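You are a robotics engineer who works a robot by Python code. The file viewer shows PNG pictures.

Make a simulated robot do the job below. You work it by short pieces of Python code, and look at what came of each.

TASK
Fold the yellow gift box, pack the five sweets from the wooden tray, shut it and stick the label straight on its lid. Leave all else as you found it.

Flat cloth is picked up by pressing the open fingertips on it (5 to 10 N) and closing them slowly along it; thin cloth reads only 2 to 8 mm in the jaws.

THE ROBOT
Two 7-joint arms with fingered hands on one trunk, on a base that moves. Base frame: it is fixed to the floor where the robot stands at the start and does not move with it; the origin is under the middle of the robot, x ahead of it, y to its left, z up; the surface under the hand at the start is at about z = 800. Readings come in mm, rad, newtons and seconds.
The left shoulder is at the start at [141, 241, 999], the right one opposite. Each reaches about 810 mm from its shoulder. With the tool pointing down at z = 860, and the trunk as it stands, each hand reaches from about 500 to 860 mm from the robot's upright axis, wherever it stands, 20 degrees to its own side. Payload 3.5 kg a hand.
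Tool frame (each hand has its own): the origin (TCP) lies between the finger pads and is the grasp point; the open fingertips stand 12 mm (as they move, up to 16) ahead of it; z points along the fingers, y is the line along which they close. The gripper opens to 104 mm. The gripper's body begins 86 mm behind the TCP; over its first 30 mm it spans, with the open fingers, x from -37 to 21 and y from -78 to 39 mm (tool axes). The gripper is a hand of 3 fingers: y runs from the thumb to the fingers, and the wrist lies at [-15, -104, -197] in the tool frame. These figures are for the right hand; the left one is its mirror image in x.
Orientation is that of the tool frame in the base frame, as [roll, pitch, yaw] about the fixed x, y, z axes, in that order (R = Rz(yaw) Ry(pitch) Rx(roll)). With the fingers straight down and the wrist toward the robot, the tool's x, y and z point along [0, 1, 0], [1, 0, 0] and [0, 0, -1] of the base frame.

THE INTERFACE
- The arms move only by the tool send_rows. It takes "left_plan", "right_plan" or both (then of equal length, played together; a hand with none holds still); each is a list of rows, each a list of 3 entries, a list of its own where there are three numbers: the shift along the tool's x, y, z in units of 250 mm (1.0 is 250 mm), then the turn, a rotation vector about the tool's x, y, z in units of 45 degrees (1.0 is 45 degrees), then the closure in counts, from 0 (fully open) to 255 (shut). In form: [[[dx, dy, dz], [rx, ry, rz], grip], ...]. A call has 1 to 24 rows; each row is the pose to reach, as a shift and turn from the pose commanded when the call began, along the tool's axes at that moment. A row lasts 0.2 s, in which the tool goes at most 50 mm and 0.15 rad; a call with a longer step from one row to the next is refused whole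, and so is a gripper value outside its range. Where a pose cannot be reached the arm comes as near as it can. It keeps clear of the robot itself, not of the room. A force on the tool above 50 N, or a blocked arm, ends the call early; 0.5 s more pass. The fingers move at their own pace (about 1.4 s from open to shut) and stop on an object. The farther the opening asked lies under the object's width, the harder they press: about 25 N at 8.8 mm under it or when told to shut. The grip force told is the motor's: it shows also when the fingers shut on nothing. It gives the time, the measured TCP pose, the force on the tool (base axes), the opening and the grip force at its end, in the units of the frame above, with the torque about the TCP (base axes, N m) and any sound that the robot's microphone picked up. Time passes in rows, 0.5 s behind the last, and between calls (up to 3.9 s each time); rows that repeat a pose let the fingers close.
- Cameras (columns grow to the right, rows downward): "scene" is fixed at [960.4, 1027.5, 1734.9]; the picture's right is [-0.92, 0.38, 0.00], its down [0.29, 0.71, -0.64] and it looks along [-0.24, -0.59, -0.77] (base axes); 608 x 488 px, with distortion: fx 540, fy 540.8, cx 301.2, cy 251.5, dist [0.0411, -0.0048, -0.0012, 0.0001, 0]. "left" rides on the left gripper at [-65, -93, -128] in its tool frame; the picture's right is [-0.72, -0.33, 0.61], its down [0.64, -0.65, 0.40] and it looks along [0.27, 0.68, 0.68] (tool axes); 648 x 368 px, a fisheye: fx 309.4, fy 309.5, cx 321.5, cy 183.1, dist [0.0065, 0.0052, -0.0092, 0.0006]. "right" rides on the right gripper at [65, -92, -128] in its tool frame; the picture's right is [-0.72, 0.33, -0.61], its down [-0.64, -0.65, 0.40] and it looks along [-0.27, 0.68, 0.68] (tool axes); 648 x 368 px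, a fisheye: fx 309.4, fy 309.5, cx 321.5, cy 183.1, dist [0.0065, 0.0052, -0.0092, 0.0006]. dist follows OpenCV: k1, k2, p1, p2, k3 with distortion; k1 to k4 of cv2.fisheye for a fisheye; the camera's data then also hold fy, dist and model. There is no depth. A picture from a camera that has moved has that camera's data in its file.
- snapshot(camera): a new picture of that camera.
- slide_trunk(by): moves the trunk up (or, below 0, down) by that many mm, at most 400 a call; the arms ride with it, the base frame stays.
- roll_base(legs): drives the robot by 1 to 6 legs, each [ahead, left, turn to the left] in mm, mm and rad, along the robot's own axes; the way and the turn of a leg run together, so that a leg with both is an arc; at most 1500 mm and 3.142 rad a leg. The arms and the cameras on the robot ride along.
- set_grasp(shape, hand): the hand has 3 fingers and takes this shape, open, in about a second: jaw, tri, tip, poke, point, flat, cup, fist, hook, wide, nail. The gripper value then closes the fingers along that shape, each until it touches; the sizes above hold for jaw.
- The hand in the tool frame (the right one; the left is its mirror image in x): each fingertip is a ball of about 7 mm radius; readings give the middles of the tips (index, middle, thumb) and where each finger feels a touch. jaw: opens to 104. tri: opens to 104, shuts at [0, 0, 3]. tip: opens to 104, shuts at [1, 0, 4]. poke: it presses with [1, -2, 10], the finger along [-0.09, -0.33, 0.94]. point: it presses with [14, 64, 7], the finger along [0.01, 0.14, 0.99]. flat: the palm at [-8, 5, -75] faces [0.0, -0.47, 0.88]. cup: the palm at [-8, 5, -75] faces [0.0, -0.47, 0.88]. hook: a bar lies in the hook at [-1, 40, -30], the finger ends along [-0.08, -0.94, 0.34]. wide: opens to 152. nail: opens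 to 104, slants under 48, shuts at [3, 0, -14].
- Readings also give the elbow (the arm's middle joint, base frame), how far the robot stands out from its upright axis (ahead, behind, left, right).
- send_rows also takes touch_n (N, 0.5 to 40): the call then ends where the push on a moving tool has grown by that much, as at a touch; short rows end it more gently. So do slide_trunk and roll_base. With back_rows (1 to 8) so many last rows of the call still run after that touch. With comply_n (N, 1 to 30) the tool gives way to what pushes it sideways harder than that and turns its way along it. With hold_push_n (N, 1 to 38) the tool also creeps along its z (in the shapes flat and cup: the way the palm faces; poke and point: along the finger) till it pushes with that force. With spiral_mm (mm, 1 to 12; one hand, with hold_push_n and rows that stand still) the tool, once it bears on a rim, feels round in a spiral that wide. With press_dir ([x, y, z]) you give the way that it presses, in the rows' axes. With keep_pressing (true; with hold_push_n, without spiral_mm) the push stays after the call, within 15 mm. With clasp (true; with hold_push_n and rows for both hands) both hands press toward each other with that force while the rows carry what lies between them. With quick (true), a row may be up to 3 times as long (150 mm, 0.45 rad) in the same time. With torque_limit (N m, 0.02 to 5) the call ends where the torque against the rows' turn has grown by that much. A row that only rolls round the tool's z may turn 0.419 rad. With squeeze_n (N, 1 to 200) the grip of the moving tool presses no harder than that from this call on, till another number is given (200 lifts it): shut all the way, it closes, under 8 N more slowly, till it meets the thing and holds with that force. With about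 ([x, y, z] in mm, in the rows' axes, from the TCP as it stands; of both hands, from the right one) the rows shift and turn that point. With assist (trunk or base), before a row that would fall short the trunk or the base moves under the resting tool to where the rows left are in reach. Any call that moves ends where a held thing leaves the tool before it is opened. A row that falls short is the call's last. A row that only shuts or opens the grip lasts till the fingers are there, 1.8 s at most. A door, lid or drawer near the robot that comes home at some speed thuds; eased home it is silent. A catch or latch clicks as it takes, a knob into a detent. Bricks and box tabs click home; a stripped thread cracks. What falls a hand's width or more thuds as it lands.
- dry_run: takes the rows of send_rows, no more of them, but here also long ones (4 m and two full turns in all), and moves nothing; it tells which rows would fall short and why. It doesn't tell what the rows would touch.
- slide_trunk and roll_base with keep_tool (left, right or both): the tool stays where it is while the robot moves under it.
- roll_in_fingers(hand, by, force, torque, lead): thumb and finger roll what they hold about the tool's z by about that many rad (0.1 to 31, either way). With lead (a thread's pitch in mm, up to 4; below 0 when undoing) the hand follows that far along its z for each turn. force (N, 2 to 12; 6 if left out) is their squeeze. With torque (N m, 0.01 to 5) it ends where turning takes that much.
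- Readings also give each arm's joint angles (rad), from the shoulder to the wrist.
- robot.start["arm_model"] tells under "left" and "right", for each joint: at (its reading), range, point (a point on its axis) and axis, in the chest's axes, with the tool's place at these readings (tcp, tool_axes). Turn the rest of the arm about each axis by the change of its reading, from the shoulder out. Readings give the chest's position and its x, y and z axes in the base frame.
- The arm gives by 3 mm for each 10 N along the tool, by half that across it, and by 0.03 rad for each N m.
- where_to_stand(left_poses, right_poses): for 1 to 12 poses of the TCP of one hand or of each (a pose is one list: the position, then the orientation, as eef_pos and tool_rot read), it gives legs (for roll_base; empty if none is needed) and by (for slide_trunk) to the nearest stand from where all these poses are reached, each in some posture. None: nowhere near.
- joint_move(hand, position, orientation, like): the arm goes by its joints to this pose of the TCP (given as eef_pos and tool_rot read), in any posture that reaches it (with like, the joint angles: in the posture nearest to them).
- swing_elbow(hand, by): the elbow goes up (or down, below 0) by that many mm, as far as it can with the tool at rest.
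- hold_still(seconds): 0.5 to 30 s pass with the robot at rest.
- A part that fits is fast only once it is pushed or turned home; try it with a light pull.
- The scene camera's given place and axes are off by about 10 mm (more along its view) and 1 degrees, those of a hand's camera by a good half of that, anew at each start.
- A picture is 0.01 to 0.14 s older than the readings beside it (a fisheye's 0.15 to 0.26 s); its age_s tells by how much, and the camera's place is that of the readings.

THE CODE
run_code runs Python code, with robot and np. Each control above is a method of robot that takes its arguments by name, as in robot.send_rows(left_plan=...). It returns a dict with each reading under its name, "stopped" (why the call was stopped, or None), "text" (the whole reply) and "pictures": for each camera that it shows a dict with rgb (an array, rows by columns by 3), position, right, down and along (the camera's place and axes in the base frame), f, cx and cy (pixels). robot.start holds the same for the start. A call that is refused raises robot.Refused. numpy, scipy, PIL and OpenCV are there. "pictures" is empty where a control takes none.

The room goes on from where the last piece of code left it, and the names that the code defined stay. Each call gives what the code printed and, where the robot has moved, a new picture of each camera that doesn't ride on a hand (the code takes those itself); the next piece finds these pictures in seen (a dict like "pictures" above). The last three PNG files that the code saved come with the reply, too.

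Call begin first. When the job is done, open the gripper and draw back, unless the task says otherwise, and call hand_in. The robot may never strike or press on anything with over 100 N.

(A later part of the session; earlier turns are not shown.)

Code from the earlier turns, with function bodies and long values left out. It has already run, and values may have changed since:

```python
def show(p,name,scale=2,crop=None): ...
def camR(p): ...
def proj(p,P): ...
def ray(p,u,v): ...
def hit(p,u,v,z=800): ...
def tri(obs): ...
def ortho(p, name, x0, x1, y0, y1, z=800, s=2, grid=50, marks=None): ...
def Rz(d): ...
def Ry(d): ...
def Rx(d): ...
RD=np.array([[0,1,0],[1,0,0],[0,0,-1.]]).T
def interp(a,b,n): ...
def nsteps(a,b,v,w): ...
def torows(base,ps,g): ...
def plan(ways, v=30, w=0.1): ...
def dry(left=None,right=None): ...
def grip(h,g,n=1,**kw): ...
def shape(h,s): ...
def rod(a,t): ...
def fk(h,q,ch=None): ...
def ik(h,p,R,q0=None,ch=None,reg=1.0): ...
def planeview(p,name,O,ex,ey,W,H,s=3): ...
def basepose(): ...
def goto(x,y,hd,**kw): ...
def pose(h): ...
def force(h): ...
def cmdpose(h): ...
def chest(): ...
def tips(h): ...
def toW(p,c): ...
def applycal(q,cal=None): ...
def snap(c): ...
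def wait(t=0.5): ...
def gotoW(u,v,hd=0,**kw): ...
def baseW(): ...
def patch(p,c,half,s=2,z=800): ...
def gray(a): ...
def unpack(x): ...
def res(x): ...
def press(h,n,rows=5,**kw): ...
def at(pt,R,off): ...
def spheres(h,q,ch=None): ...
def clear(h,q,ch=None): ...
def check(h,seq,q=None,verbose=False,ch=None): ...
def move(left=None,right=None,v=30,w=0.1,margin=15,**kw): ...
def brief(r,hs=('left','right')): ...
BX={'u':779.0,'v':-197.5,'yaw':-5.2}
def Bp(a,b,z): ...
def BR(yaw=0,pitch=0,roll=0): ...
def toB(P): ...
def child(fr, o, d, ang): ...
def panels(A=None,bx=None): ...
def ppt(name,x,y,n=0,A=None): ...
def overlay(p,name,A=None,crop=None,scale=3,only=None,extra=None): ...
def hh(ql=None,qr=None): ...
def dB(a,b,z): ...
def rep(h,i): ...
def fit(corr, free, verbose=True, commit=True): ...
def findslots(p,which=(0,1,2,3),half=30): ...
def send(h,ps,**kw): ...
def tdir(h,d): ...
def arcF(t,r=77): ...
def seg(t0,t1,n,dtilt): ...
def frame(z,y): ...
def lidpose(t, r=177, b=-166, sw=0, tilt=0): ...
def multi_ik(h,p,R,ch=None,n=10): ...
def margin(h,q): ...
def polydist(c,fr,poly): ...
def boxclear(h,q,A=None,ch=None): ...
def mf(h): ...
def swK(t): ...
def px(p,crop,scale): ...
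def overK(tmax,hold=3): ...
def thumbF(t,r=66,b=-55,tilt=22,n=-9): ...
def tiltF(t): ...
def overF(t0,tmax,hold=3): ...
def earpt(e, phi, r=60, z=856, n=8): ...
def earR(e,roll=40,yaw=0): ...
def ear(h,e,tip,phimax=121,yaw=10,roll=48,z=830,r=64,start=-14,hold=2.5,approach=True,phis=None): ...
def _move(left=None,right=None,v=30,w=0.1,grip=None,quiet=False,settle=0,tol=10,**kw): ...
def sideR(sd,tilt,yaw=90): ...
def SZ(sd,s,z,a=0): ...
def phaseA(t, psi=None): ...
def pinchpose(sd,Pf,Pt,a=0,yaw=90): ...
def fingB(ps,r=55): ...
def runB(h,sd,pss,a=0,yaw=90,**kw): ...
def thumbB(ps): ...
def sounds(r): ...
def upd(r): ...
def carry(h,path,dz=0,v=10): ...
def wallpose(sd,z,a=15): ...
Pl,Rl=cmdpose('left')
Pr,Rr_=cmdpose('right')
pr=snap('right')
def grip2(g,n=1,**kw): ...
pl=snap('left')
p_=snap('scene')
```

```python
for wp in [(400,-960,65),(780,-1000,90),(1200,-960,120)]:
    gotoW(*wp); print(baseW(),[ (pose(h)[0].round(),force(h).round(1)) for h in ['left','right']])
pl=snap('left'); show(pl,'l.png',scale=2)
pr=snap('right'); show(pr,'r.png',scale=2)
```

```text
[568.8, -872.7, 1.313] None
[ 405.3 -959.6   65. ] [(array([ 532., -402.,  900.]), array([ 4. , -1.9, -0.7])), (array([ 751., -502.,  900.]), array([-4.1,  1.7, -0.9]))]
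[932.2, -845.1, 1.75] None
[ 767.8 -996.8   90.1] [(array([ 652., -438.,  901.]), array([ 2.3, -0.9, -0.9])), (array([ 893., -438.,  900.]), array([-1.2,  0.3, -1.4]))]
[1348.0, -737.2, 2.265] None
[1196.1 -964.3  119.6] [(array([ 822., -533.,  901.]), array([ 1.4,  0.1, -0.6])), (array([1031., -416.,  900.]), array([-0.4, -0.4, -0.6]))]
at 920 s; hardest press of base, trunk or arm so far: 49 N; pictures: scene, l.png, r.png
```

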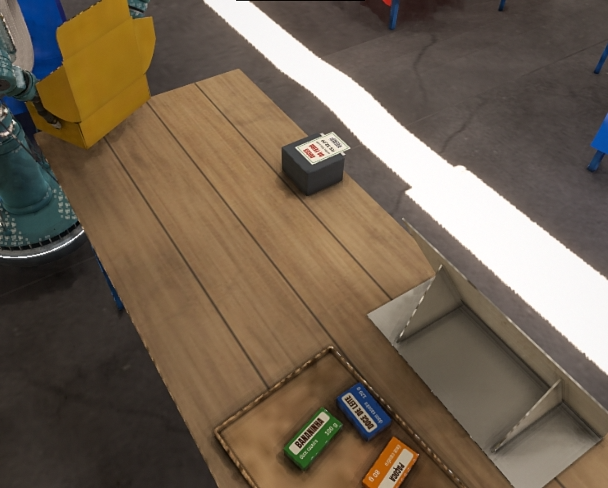

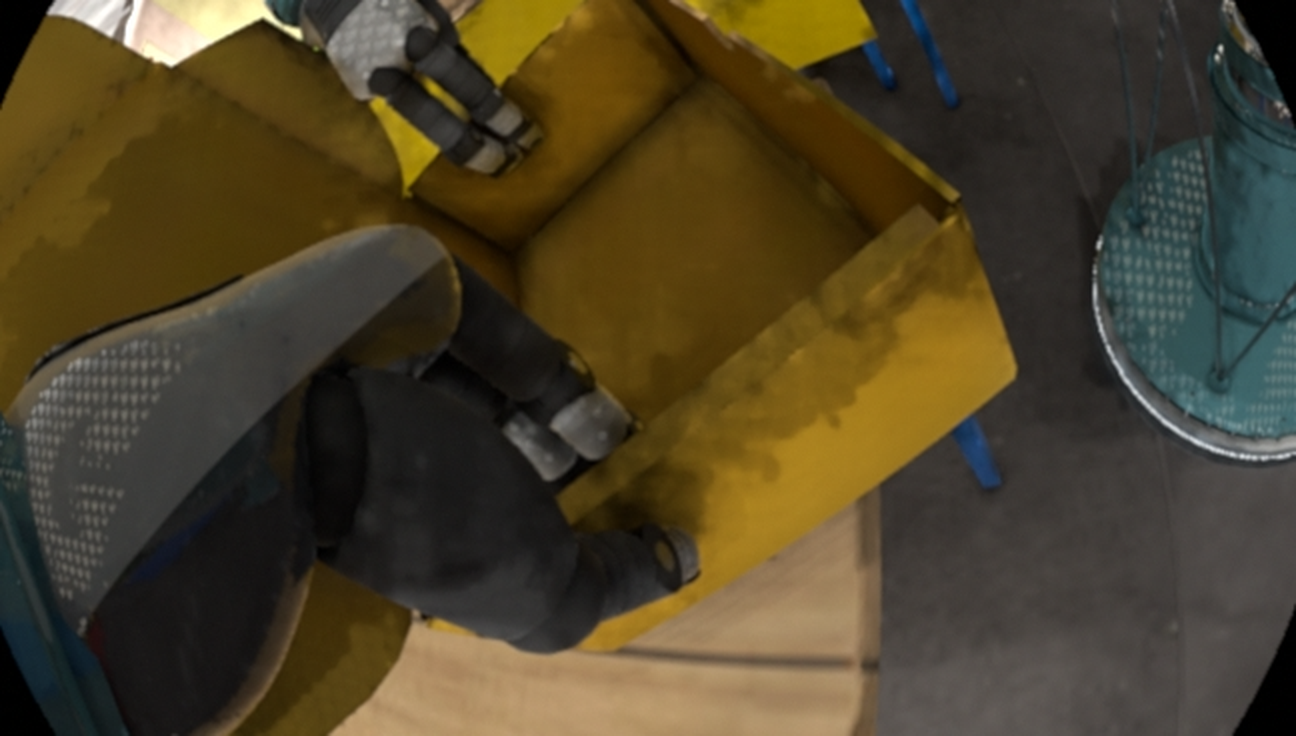

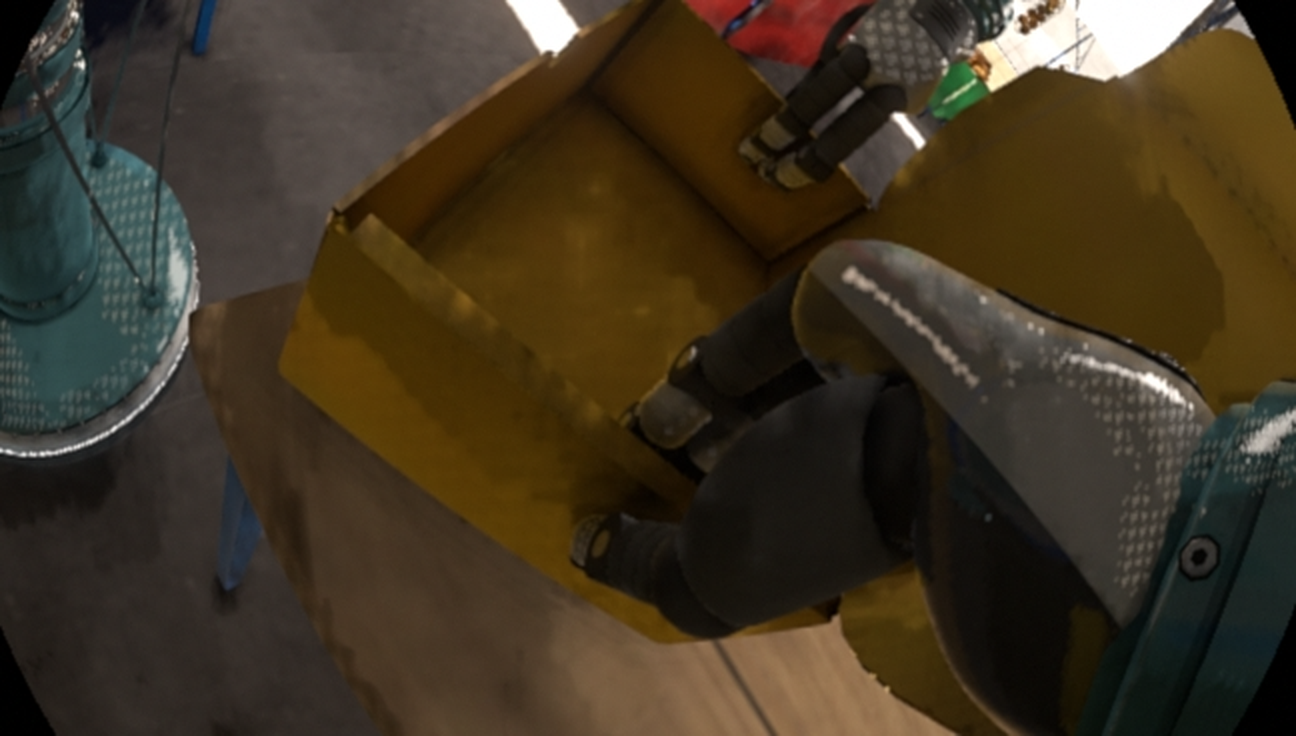

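```python
for wp in [(1430,-740,148),(1510,-400,180),(1510,130,180)]:
    gotoW(*wp); print(baseW(),[ (pose(h)[0].round(),force(h).round(1)) for h in ['left','right']])
pl=snap('left'); show(pl,'l.png',scale=2)
```

```text
[1538.5, -475.7, 2.754] None
[1429.9 -740.6  147.6] [(array([ 895., -537.,  901.]), array([ 0. ,  0. , -0.1])), (array([1025., -335.,  901.]), array([0.1, 0.1, 0. ]))]
[1560.7, -126.3, -2.965] None
[1513.7 -400.7 -180.1] [(array([ 954., -512.,  901.]), array([ 0.4,  0.7, -0.1])), (array([ 956., -272.,  900.]), array([-0.3, -1.1, -0.5]))]
Traceback (most recent call last):
  File "code106", line 2, in <module>
    gotoW(*wp); print(baseW(),[ (pose(h)[0].round(),force(h).round(1)) for h in ['left','right']])
    ~~~~~^^^^^
  File "code13", line 35, in gotoW
    b=RW@np.array([u,v,0]); return goto(b[0],b[1],np.radians(TH+hd),**kw)
                                   ~~~~^^^^^^^^^^^^^^^^^^^^^^^^^^^^^^^^^^
  File "code12", line 9, in goto
    r=upd(robot.roll_base(legs=legs,**kw)); print(r['robot x, y, heading'],r['stopped']); return r
          ~~~~~~~~~~~~~~~^^^^^^^^^^^^^^^^
Refused: 6.284616237293214 is not a number from -3.14159 to 3.14159
at 928 s; hardest press of base, trunk or arm so far: 49 N; pictures: scene
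```

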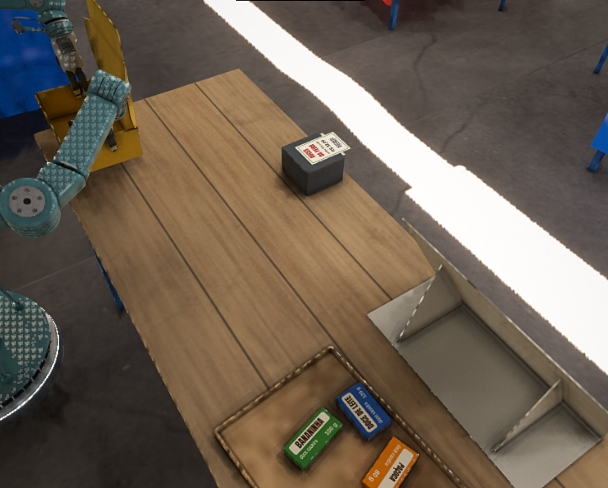

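```python
_gotoW=gotoW
def gotoW(u,v,hd=0,**kw):
    h0=baseW()[2]; hd=h0+((hd-h0+180)%360-180)
    return _gotoW(u,v,hd,**kw)
gotoW(1510,130,180); print(baseW(),[ (pose(h)[0].round(),force(h).round(1)) for h in ['left','right']])
Pl,Rl=cmdpose('left'); Pr,Rr_=cmdpose('right')
mid=(Pl+Pr)/2; d=Pl-Pr; yawb=np.degrees(np.arctan2(d[1],d[0]))-90
print(mid,yawb)
BX['yaw']=yawb%360; ca=np.array([np.cos(np.radians(yawb)),np.sin(np.radians(yawb))])
BX['u'],BX['v']=mid[:2]-18*ca
print(BX)
move(left=wallpose(1,866,18),right=wallpose(-1,866,18),v=20,quiet=True)
for z in [860,857,855]:
    move(left=wallpose(1,z,18),right=wallpose(-1,z,18),v=6,quiet=True); print(z,force('left').round(1),force('right').round(1))
```

```text
[1465.1, 386.3, -2.964] None
[1510.4  120.7 -180. ] [(array([950.,   4., 900.]), array([ 0.8,  1. , -1.4])), (array([951., 245., 900.]), array([ 0.3, -1. , -0.3]))]
[950.9 124.3 900.3] -180.20302116410545
{'u': np.float64(968.894431590357), 'v': np.float64(124.26220222970619), 'yaw': np.float64(179.79697883589455)}
860 [-0.   3.4 -1. ] [-0.6 -2.5 -0.9]
857 [0.5 2.  0.1] [-0.5 -3.3  0.5]
855 [-0.8  3.5 -0.9] [-1.1 -2.7  0.5]
at 934 s; hardest press of base, trunk or arm so far: 49 N; pictures: scene
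```

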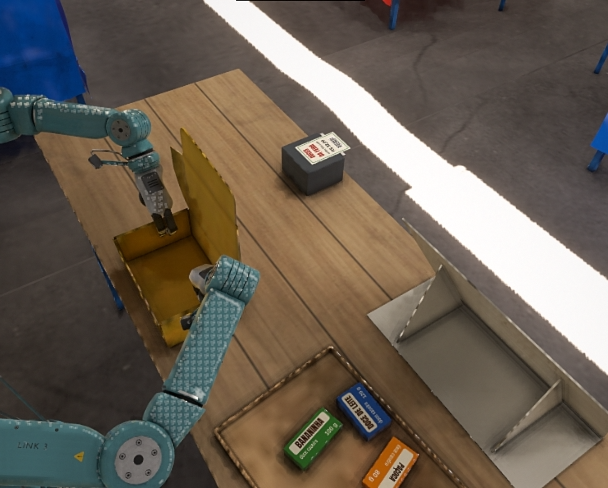

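```python
move(left=wallpose(1,853.5,18),right=wallpose(-1,853.5,18),v=6,quiet=True); print(force('left').round(1),force('right').round(1))
grip('left',215); grip('right',215); grip('left',150); grip('right',150)
move(left=wallpose(1,960,5),right=wallpose(-1,960,5),v=40,quiet=True)
pl=snap('left'); overlay(pl,'l.png',scale=2)
pr=snap('right'); overlay(pr,'r.png',scale=2)
p_=snap('scene'); overlay(p_,'s.png',crop=(80,110,300,360),scale=4)
```

```text
[ 0.2  3.6 -0.7] [-0.  -4.1  1.6]
at 941 s; hardest press of base, trunk or arm so far: 49 N; pictures: scene, l.png, r.png, s.png
```

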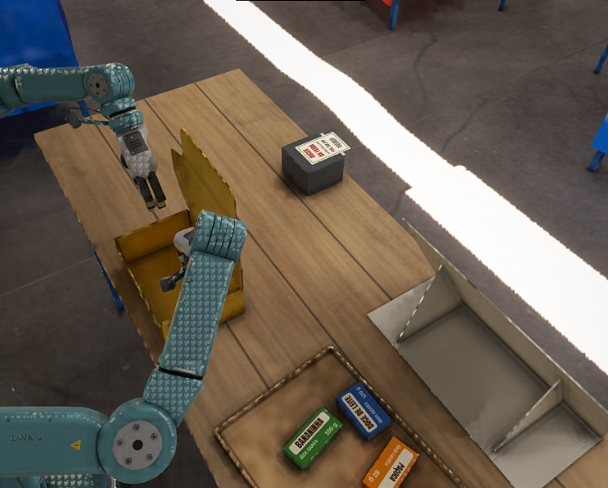

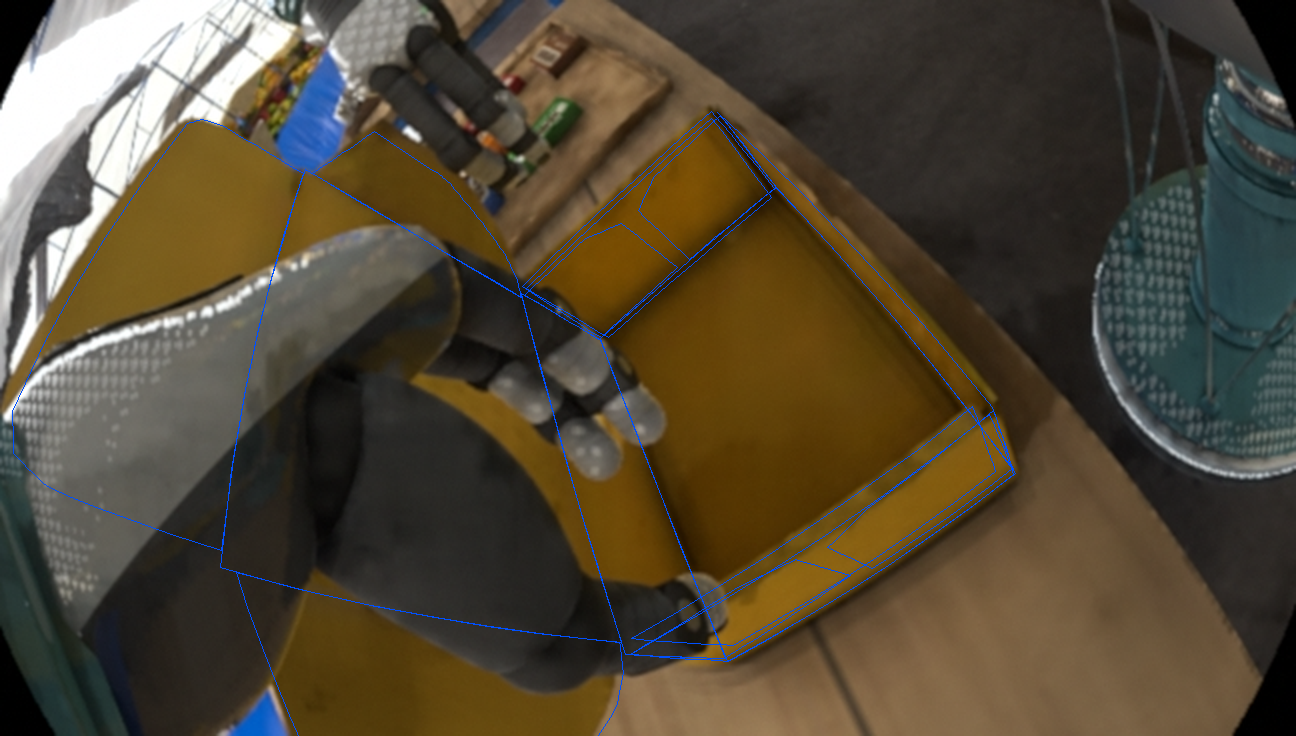

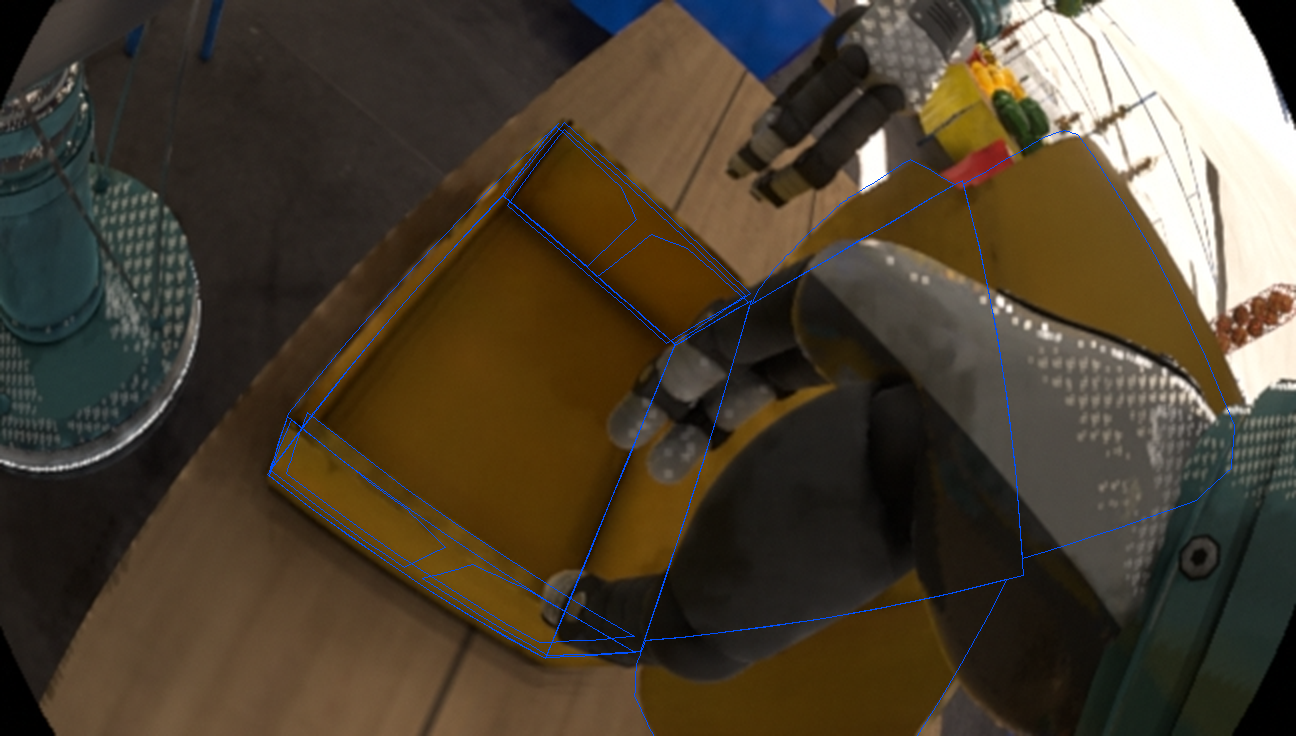

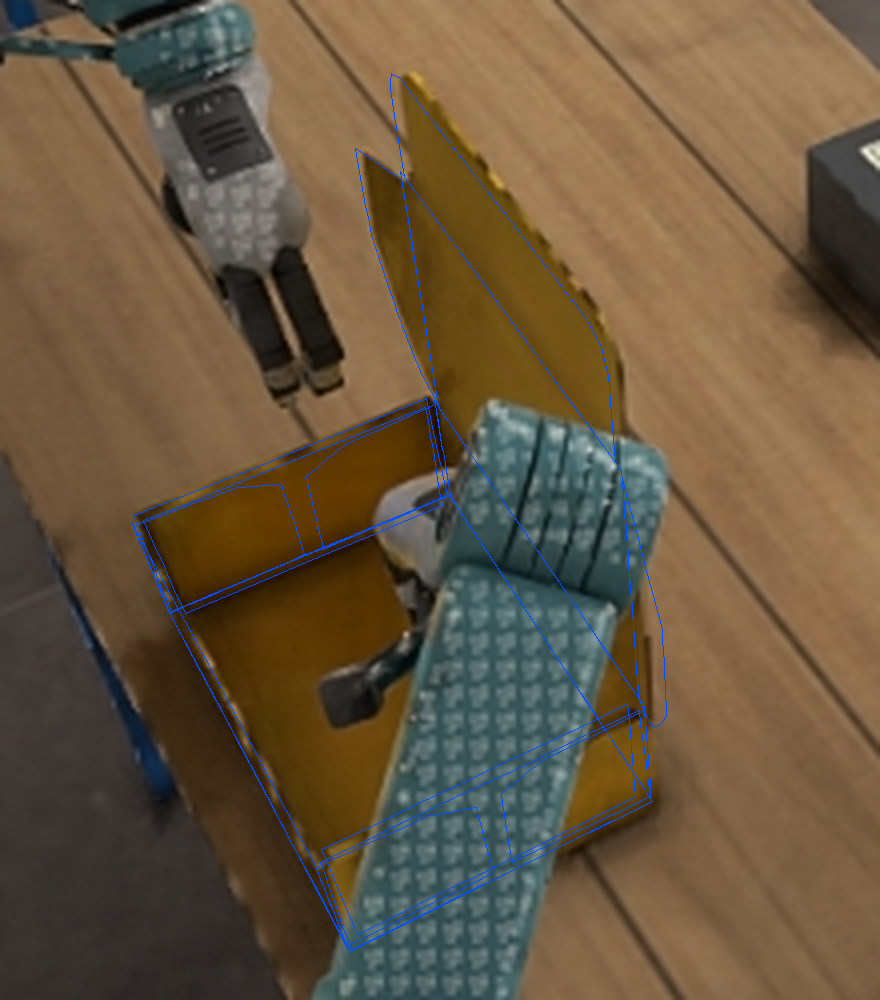

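```python
R180=Rz(180)@RD
move(left=(np.array([1070,-60,1020.]),Rz(135)@RD),right=(np.array([1020,320,1020.]),Rz(215)@RD),v=50,w=0.14,quiet=True)
grip('right',0)
gotoW(1500,380,180)
move(right=(np.array([900,740,1020.]),Rz(195)@RD),v=50,w=0.14,quiet=True)
pa=snap('right'); show(pa,'r.png',scale=2)
ortho(pa,'o1.png',730,1090,400,900,835,2.4)
p_=snap('scene')
```

```text
[1409.0, 637.8, -2.96] None
at 948 s; hardest press of base, trunk or arm so far: 49 N; pictures: scene, r.png, o1.png
```

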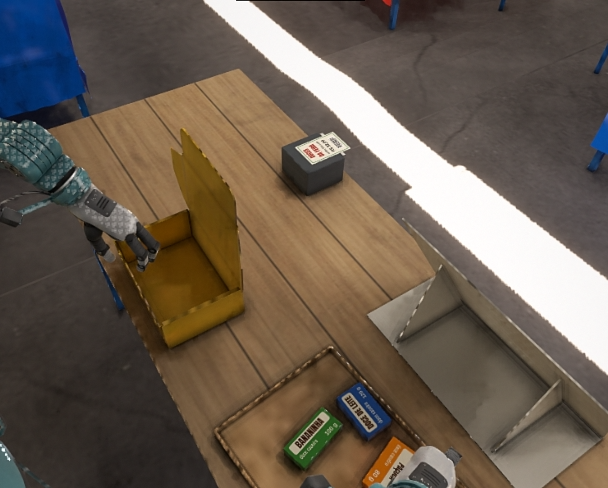

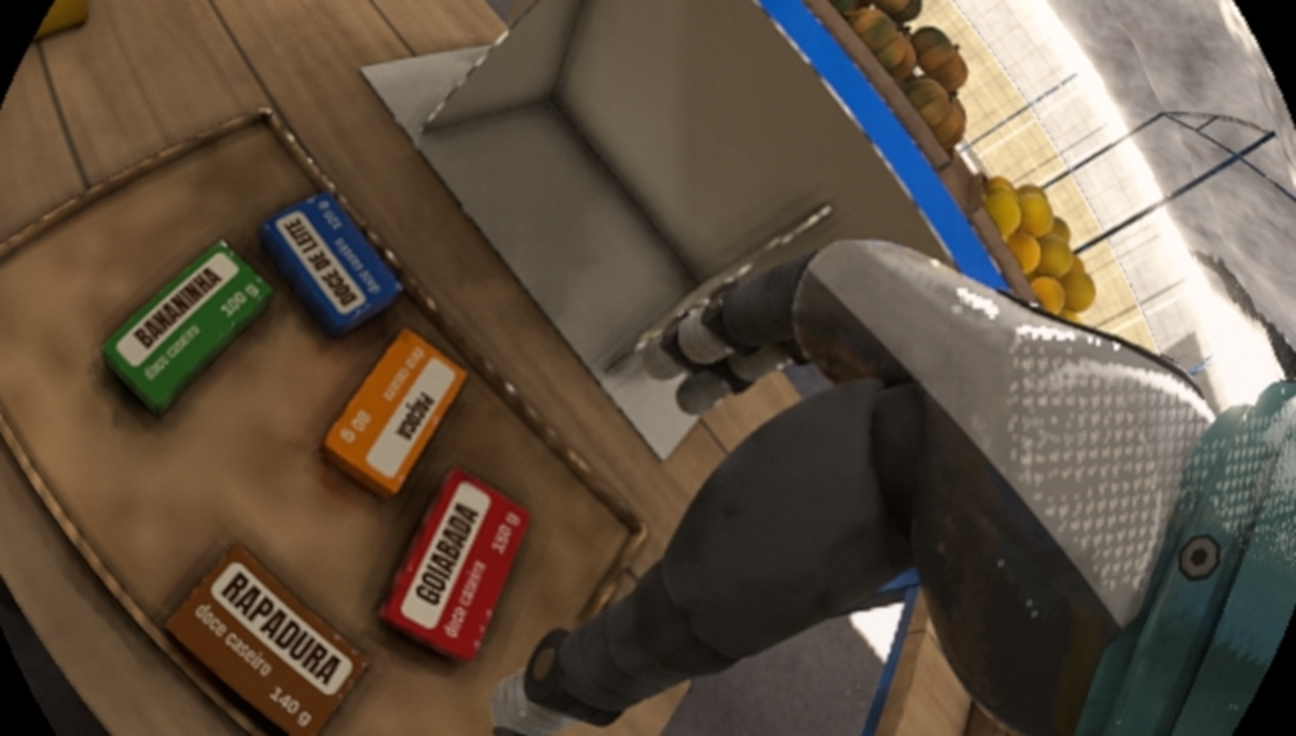

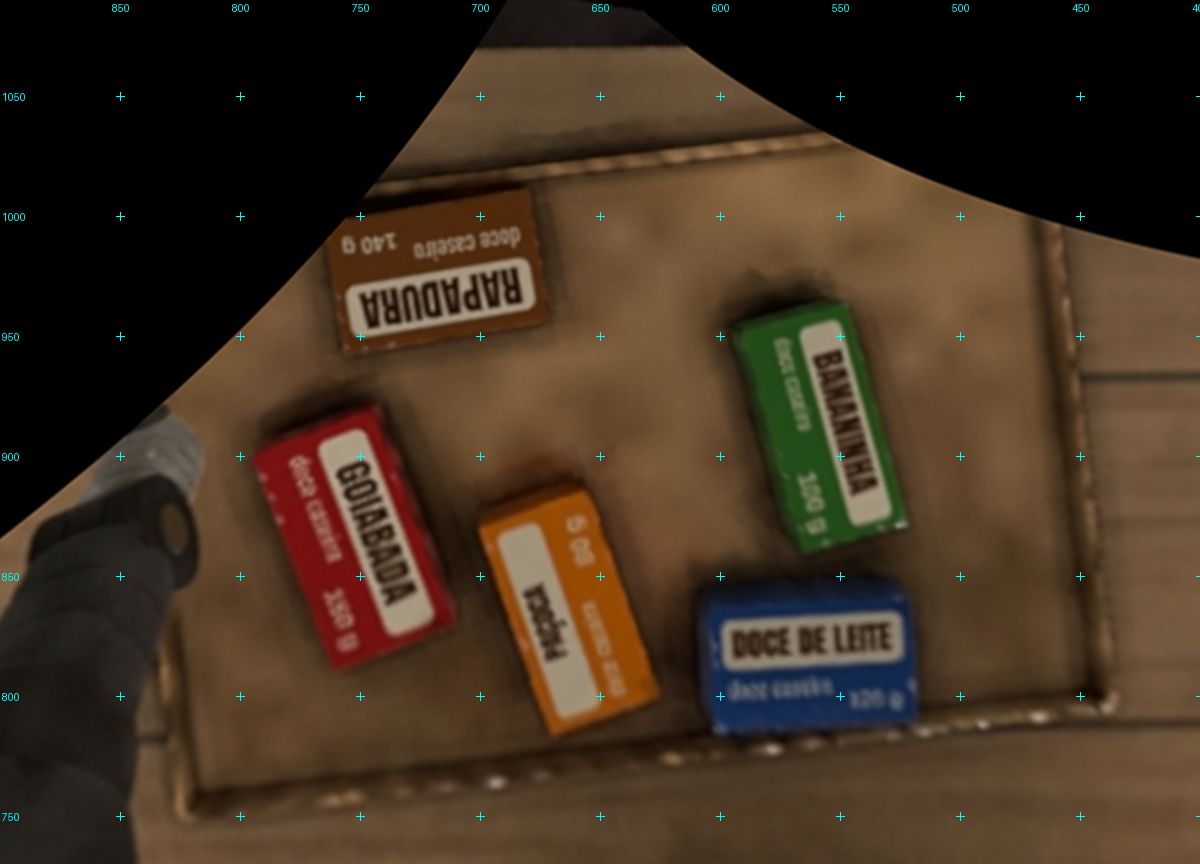

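```python
move(right=(np.array([880,600,990.]),Rz(250)@RD),v=50,w=0.14,quiet=True)
pb=snap('right'); show(pb,'r.png',scale=2)
ortho(pb,'o2.png',730,1090,400,900,835,2.4)
import cv2
def orth(p,c,half,z,s=1.0):
    n=int(2*half*s); us=c[0]+half-(np.arange(n)+.5)/s; vs=c[1]+half-(np.arange(n)+.5)/s
    U,V=np.meshgrid(us,vs,indexing='ij'); P=np.stack([U,V,np.full_like(U,z)],-1).reshape(-1,3)
    q=np.asarray(proj(p,P)); q=q.reshape(-1,2) if q.shape[-1]==2 else np.stack(q[:2],-1)
    return cv2.remap(p['rgb'],q[:,0].reshape(n,n).astype('f4'),q[:,1].reshape(n,n).astype('f4'),cv2.INTER_CUBIC)
SW0={'green':(912,558),'blue':(815,563),'orange':(835,663),'red':(866,753),'brown':(977,717)}
for k_,c in SW0.items():
    out=[]
    for pp in [pb,p_]:
        best=[]
        for z in np.arange(815,865,1.):
            ca_=np.array([*c,835.]); o=np.array(pa['position']); cc=o+(ca_-o)*(z-o[2])/(835-o[2])
            A=orth(pa,cc,20,z).astype(float).sum(2); B_=orth(pp,cc,20,z).astype(float).sum(2)
            best.append((np.corrcoef(A.ravel(),B_.ravel())[0,1],z))
        out.append(max(best))
    print(k_,np.round(out,2).tolist())
```

```text
green [[0.92, 834.0], [0.78, 821.0]]
blue [[0.75, 838.0], [0.89, 841.0]]
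orange [[0.23, 821.0], [0.65, 836.0]]
numpy/lib/_function_base_impl.py:3065: RuntimeWarning: invalid value encountered in divide
  c /= stddev[:, None]
numpy/lib/_function_base_impl.py:3066: RuntimeWarning: invalid value encountered in divide
  c /= stddev[None, :]
red [[nan, 815.0], [nan, 815.0]]
brown [[0.11, 822.0], [nan, 815.0]]
at 950 s; hardest press of base, trunk or arm so far: 49 N; pictures: scene, r.png, o2.png
```

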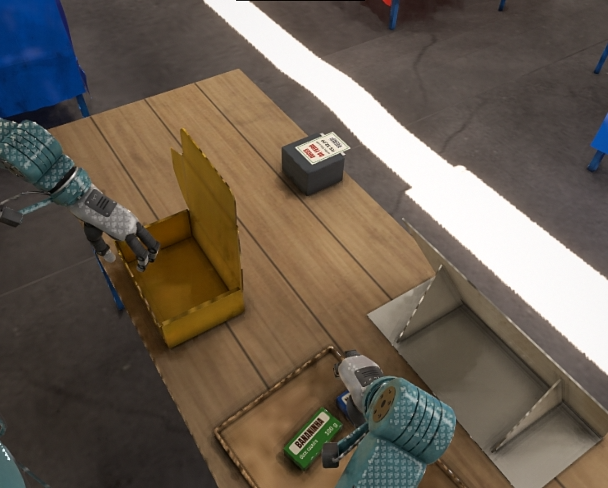

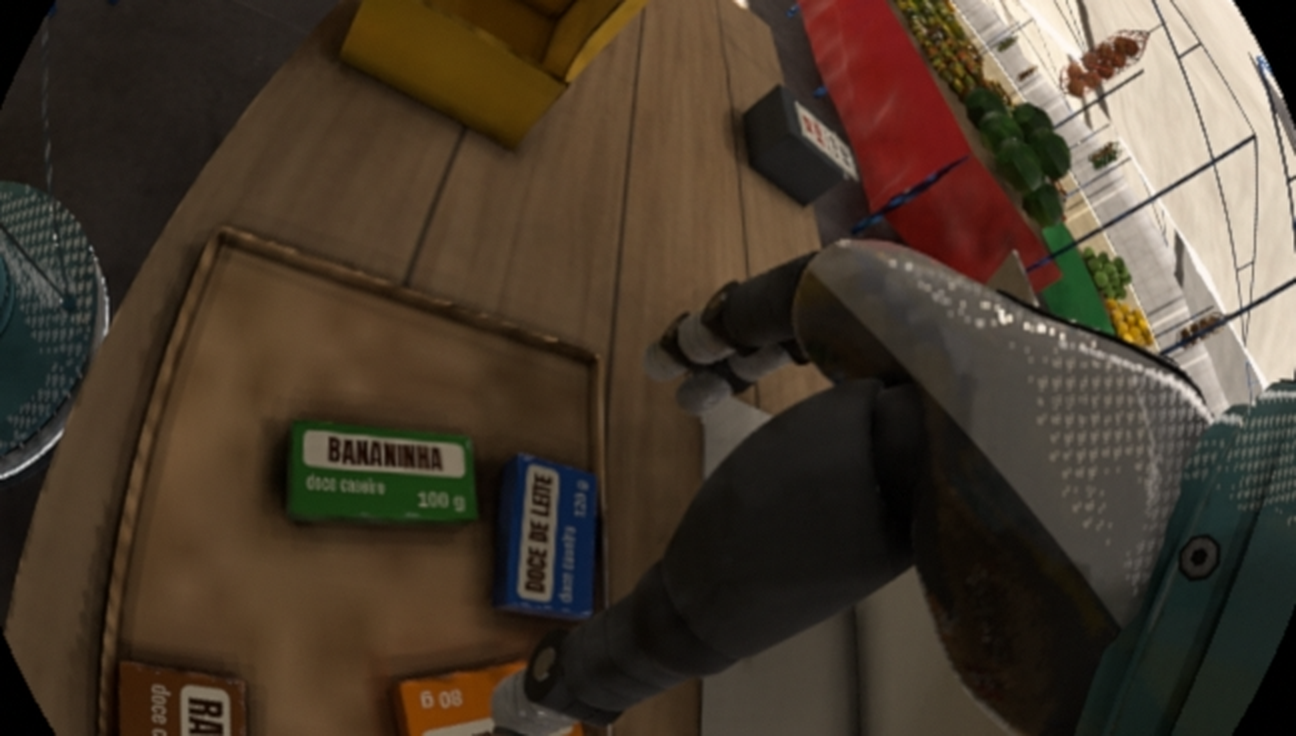

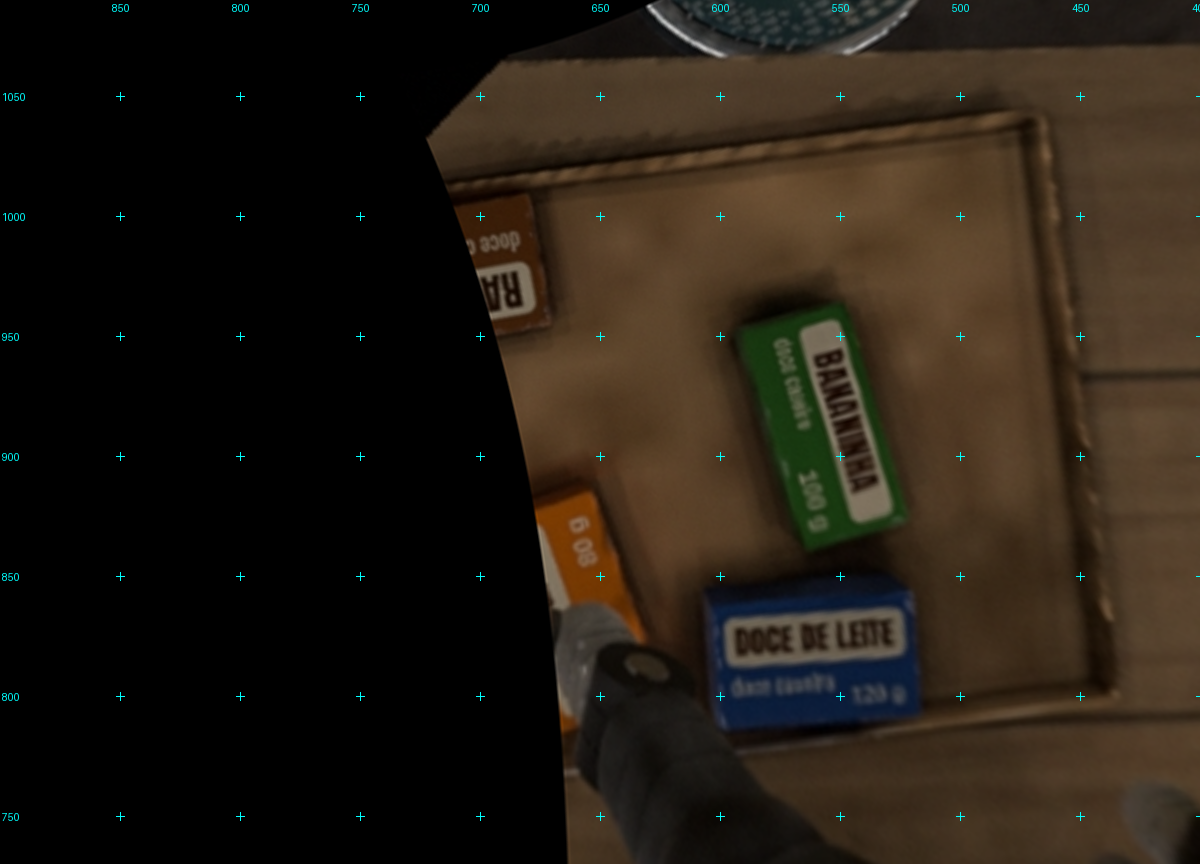

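```python
move(right=(np.array([900,720,985.]),Rz(255)@RD),v=50,w=0.14,quiet=True)
pc=snap('right'); show(pc,'r.png',scale=2)
move(right=(np.array([830,800,985.]),Rz(200)@RD),v=50,w=0.14,quiet=True)
pd=snap('right'); show(pd,'r2.png',scale=2)
import warnings; warnings.filterwarnings('ignore')
for k_,c in SW0.items():
    out=[]
    for pp in [pb,pc,pd]:
        best=[]
        for z in np.arange(815,865,.5):
            ca_=np.array([*c,835.]); o=np.array(pa['position']); cc=o+(ca_-o)*(z-o[2])/(835-o[2])
            A=orth(pa,cc,20,z).astype(float).sum(2); B_=orth(pp,cc,20,z).astype(float).sum(2)
            best.append((np.nan_to_num(np.corrcoef(A.ravel(),B_.ravel())[0,1]),z))
        out.append(max(best))
    print(k_,np.round(out,2).tolist())
print(tri([(pa,266/2,112/2),(pb,599/2,357/2)]))
```

```text
green [[0.92, 833.5], [0.46, 815.0], [0.83, 820.0]]
blue [[0.75, 838.0], [0.1, 815.0], [0.7, 840.5]]
orange [[0.23, 821.0], [0.77, 815.0], [0.83, 825.0]]
red [[0.0, 864.5], [0.63, 815.0], [0.73, 829.0]]
brown [[0.11, 822.0], [0.31, 840.0], [0.83, 826.0]]
(array([790.6, 428.1, 822.5]), [2.242115787929874, 2.242115787929835])
at 953 s; hardest press of base, trunk or arm so far: 49 N; pictures: scene, r.png, r2.png
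```

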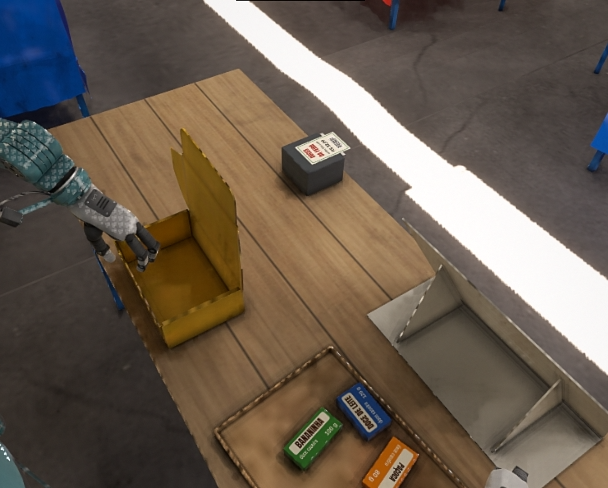

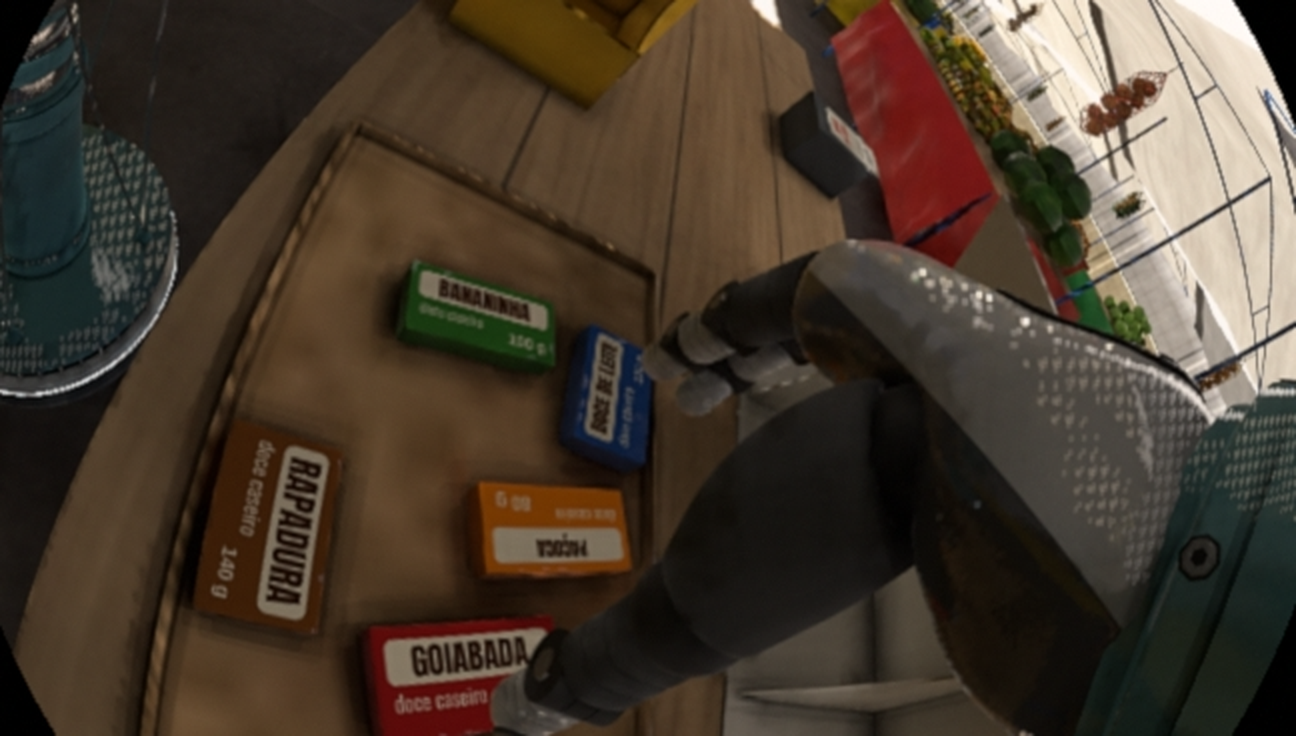

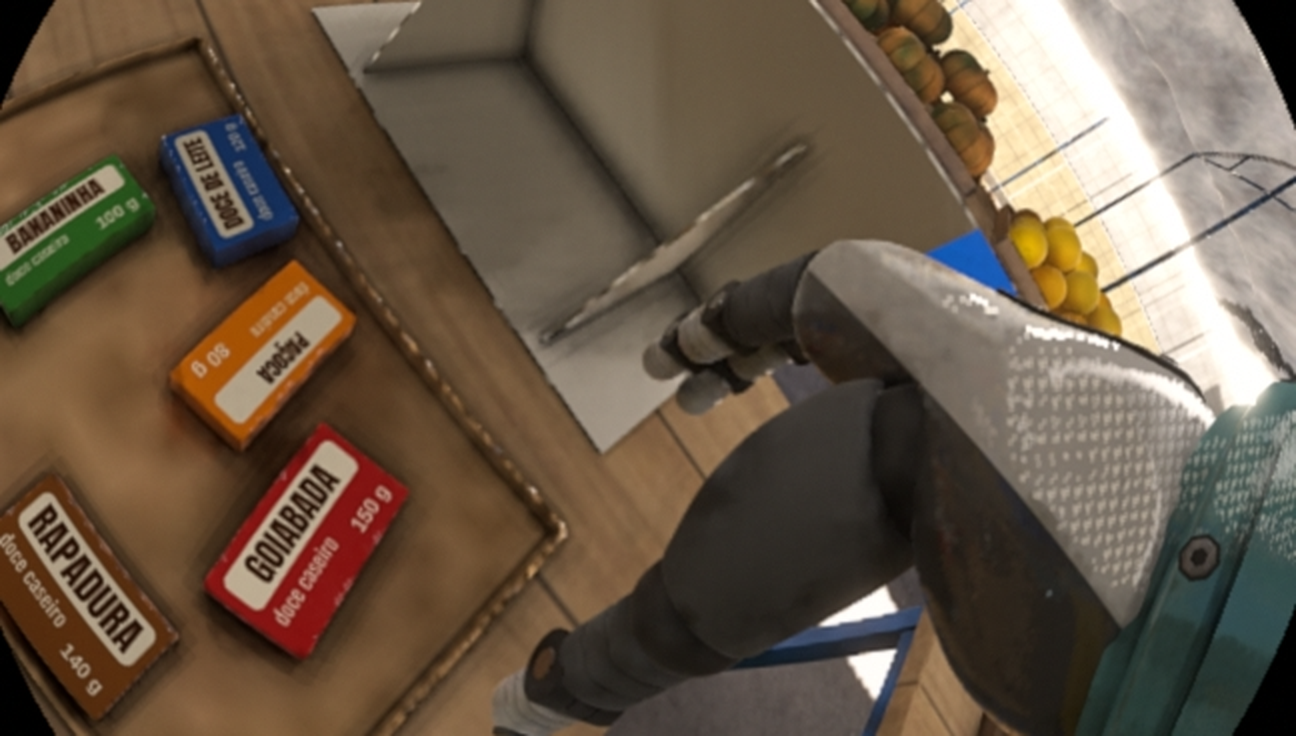

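```python
from scipy.optimize import least_squares
OBS={'red':[(pa,[(459,468),(529,512),(468,660),(386,617)]),(pd,[(324,424),(409,492),(303,657),(206,584)]),(pc,[(372,627),(549,617)])],
'brown':[(pa,[(234,548),(367,659),(166,626)]),(pd,[(51,472),(178,637),(96,720)]),(pc,[(235,421),(343,446),(318,633),(194,609)]),(pb,[(121,661),(245,680)])],
'orange':[(pa,[(407,330),(467,373),(391,493),(326,448)]),(pd,[(293,262),(356,317),(241,446),(173,377)]),(pc,[(479,482),(622,490),(631,568),(485,577)])],
'green':[(pa,[(223,241),(273,289),(160,410),(105,350)]),(pb,[(294,421),(472,436),(476,516),(288,513)]),(pc,[(415,262),(553,306),(555,358)])],
'blue':[(pa,[(325,192),(402,287),(339,333),(266,225)]),(pb,[(517,455),(596,476),(594,616),(507,609)]),(pd,[(243,114),(298,222),(215,252),(164,137)])]}
INI={'green':(16,97,45),'blue':(92,85,50),'orange':(19,94,46),'red':(20,95,55),'brown':(98,87,57)}
def rect(x):
    u,v,z,y,L,W=x; d=np.array([np.cos(np.radians(y)),np.sin(np.radians(y)),0]); n=np.array([-d[1],d[0],0])
    return np.array([np.array([u,v,z])+i*L/2*d+j*W/2*n for i,j in [(1,1),(1,-1),(-1,-1),(-1,1)]])
def prj(p,P):
    q=np.asarray(proj(p,np.atleast_2d(P))); return q.reshape(-1,2) if q.shape[-1]==2 else np.stack(q[:2],-1)
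SW={}
for k_,ob in OBS.items():
    def f(x):
        C=rect(x); o=[]
        for p,pts in ob:
            q=prj(p,C)
            for t in pts:
                t=(np.array(t)+.5)/2-.5; i=np.argmin(np.linalg.norm(q-t,axis=1)); o+=list(q[i]-t)
        return o
    s=least_squares(f,[*SW0[k_],835,*INI[k_]]); SW[k_]=s.x
    print(k_,s.x.round(1),np.round(s.fun,0).astype(int).tolist())
```

```text
red [861.  755.4 821.2  20.7  98.9  52.6] [-1, 1, -1, 2, 0, 0, -1, 0, 1, 1, 0, -1, 1, 0, 1, 1, 1, -1, 2, -2]
brown [976.4 720.2 818.4 100.3  90.4  57.1] [1, 0, 0, 2, 0, 1, 3, 1, 2, 0, 3, 1, 1, -3, 1, 1, 0, -1, 2, -3, -1, -1, -3, -1]
orange [829.  662.7 818.7  20.   96.3  48.3] [-1, 1, -1, 1, 1, 2, -1, 0, 2, 0, 1, 1, 2, 0, 0, 1, 0, 0, 0, 0, 1, -1, 1, -3]
green [908.1 549.6 815.8  16.7 101.2  45.9] [-2, 1, -1, 1, -1, -1, -2, 2, 0, 1, -1, 1, 1, 1, 2, -1, 0, 0, 2, -2, 2, 2]
blue [807.8 557.6 822.3  93.7  87.2  54.1] [1, 1, 0, 2, 0, -2, -3, 0, 1, 0, 0, 1, -2, 2, -1, -1, -1, 0, 2, -2, 2, 0, -1, 0]
at 953 s; hardest press of base, trunk or arm so far: 49 N; pictures: none, as the robot has not moved
```

```python
p_=snap('scene'); show(p_,'s.png',scale=6,crop=(260,360,440,488))
print([ (round(p.get('age_s',-1),2)) for p in [pa,pb,pc,pd]], list(pa.keys()))
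from scipy.spatial.transform import Rotation as Rot
def pert(p,x):
    q=dict(p); Rm=Rot.from_rotvec(np.radians(x[3:])).as_matrix()
    q['position']=np.asarray(p['position'])+x[:3]
    for k_ in ['right','down','along']: q[k_]=Rm@np.asarray(p[k_])
    return q
views=[pa,pb,pc,pd]
PTS=[([(0,(266,112)),(1,(599,357)),(2,(653,274)),(3,(197,42))],None),([(0,(644,528)),(3,(562,526))],None),([(1,(221,232)),(2,(358,126))],None),
([(0,(360,68)),(3,(311,7))],802),([(0,(663,459)),(3,(603,452))],802),([(1,(515,148)),(2,(587,106))],800),([(1,(341,57)),(2,(449,18))],800)]
names=list(OBS)
X0=np.concatenate([SW[k_] for k_ in names]+[np.zeros(24)]+[tri([(views[i],t[0]/2,t[1]/2) for i,t in ob])[0] for ob,z in PTS])
def F(X):
    vs=[pert(views[i],X[30+6*i:36+6*i]) for i in range(4)]; o=[]
    for j,k_ in enumerate(names):
        C=rect(X[6*j:6*j+6])
        for p,pts in OBS[k_]:
            q=prj(vs[[id(v) for v in views].index(id(p))],C)
            for t in pts:
                t=(np.array(t)+.5)/2-.5; i=np.argmin(np.linalg.norm(q-t,axis=1)); o+=list((q[i]-t)/0.8)
    for j,(ob,z) in enumerate(PTS):
        P=X[54+3*j:57+3*j]
        for i,t in ob: o+=list((prj(vs[i],P)[0]-((np.array(t)+.5)/2-.5))/0.8)
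        if z: o.append((P[2]-z)/1.)
    o+=list(X[30:54]/np.tile([1.5,1.5,1.5,.5,.5,.5],4))
    return np.array(o)
s=least_squares(F,X0); X=s.x
print(np.sqrt(np.mean(s.fun**2))); print(dict(zip(names,X[:30].reshape(5,6).round(1).tolist()))); print(X[30:54].reshape(4,6).round(2)); print(X[54:].reshape(-1,3).round(1))
print(Bp(83,-124,800),Bp(-83,-124,800))
```

```text
[0.22, 0.21, 0.21, 0.2] ['position', 'right', 'down', 'along', 'f', 'cx', 'cy', 'fy', 'dist', 'model', 'age_s', 'rgb', 'cam', 'raw']
0.9343529168962877
{'red': [859.8, 756.6, 817.7, 21.0, 100.0, 54.1], 'brown': [977.1, 721.3, 818.6, 100.6, 90.9, 57.1], 'orange': [829.1, 663.1, 817.5, 20.2, 96.6, 48.4], 'green': [911.1, 553.7, 821.6, 16.4, 99.1, 44.9], 'blue': [809.1, 559.0, 820.7, 93.8, 87.1, 54.1]}
[[-0.4 -0.3  0.5  0.4 -0.4  0.3]
 [ 0.2 -0.1 -0.9  0.2 -0.4 -0.5]
 [ 0.2 -0.4  0.4 -0.1 -0.  -0.1]
 [ 0.   0.9 -0.1  0.3  0.2  0.4]]
[[ 783.   415.7  802. ]
 [ 739.1  828.3  820.5]
 [1047.9  448.8  802.8]
 [ 678.8  392.9  802. ]
 [ 666.5  811.7  802. ]
 [ 887.7  251.7  800.1]
 [1050.9  252.7  800. ]]
[886.3 248.6 800. ] [1052.3  248.   800. ]
at 953 s; hardest press of base, trunk or arm so far: 49 N; pictures: s.png
```

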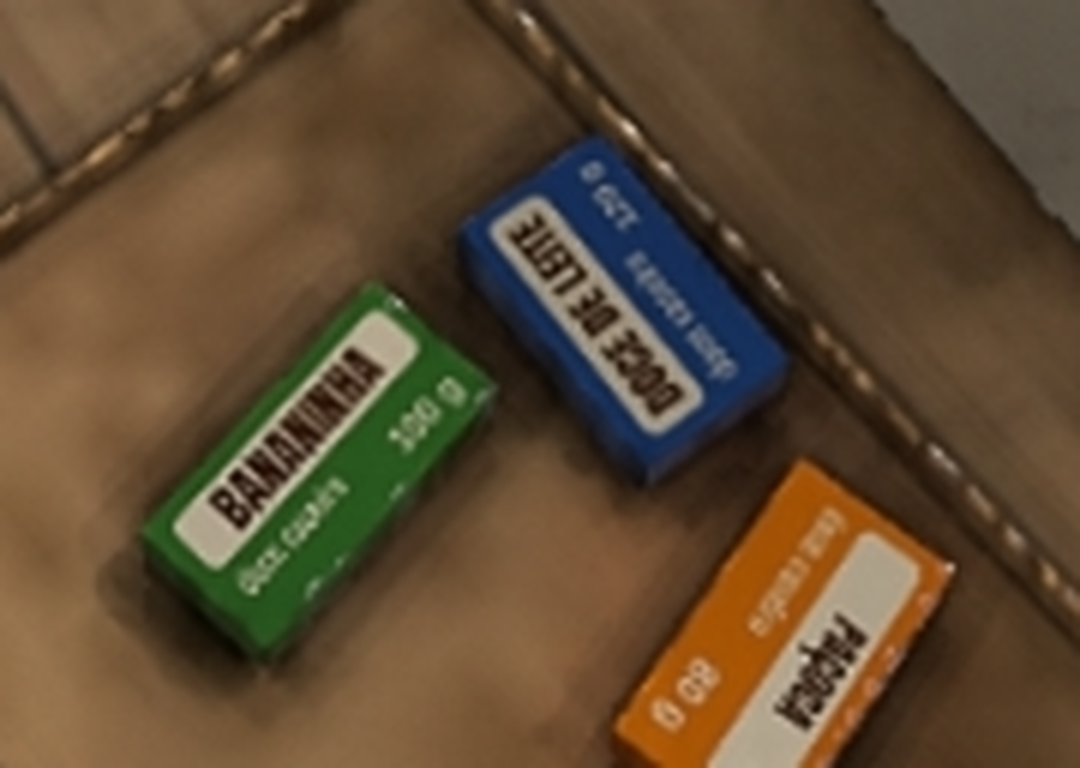

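```python
for j,k_ in enumerate(names): SW[k_]=X[6*j:6*j+6].copy()
grip('right',255,1,squeeze_n=5)
R_=Rz(200)@RD
def touchz(h,u,v,R,z0,z1,n=1.5):
    move(**{h:(np.array([u,v,z0+15.]),R)},v=45,quiet=True)
    move(**{h:(np.array([u,v,z0*1.]),R)},v=15,quiet=True)
    f0=force(h)[2]
    move(**{h:(np.array([u,v,z1*1.]),R)},v=2,touch_n=n,quiet=True)
    t=np.array(tips(h)); f=force(h)[2]; z=t[:,2].min()-7.3
    move(**{h:(np.array([u,v,z0+15.]),R)},v=20,quiet=True)
    return round(z,1),round(f,1)
move(right=(np.array([860,756,900.]),R_),v=45,quiet=True)
print('red',touchz('right',860,756,R_,856,820))
print('brown',touchz('right',977,721,R_,856,820))
print('floor',touchz('right',930,645,R_,845,808))
```

```text
red (np.float64(825.7), np.float64(1.2))
brown (np.float64(824.7), np.float64(0.5))
floor (np.float64(806.2), np.float64(-0.2))
at 976 s; hardest press of base, trunk or arm so far: 49 N; pictures: scene
```

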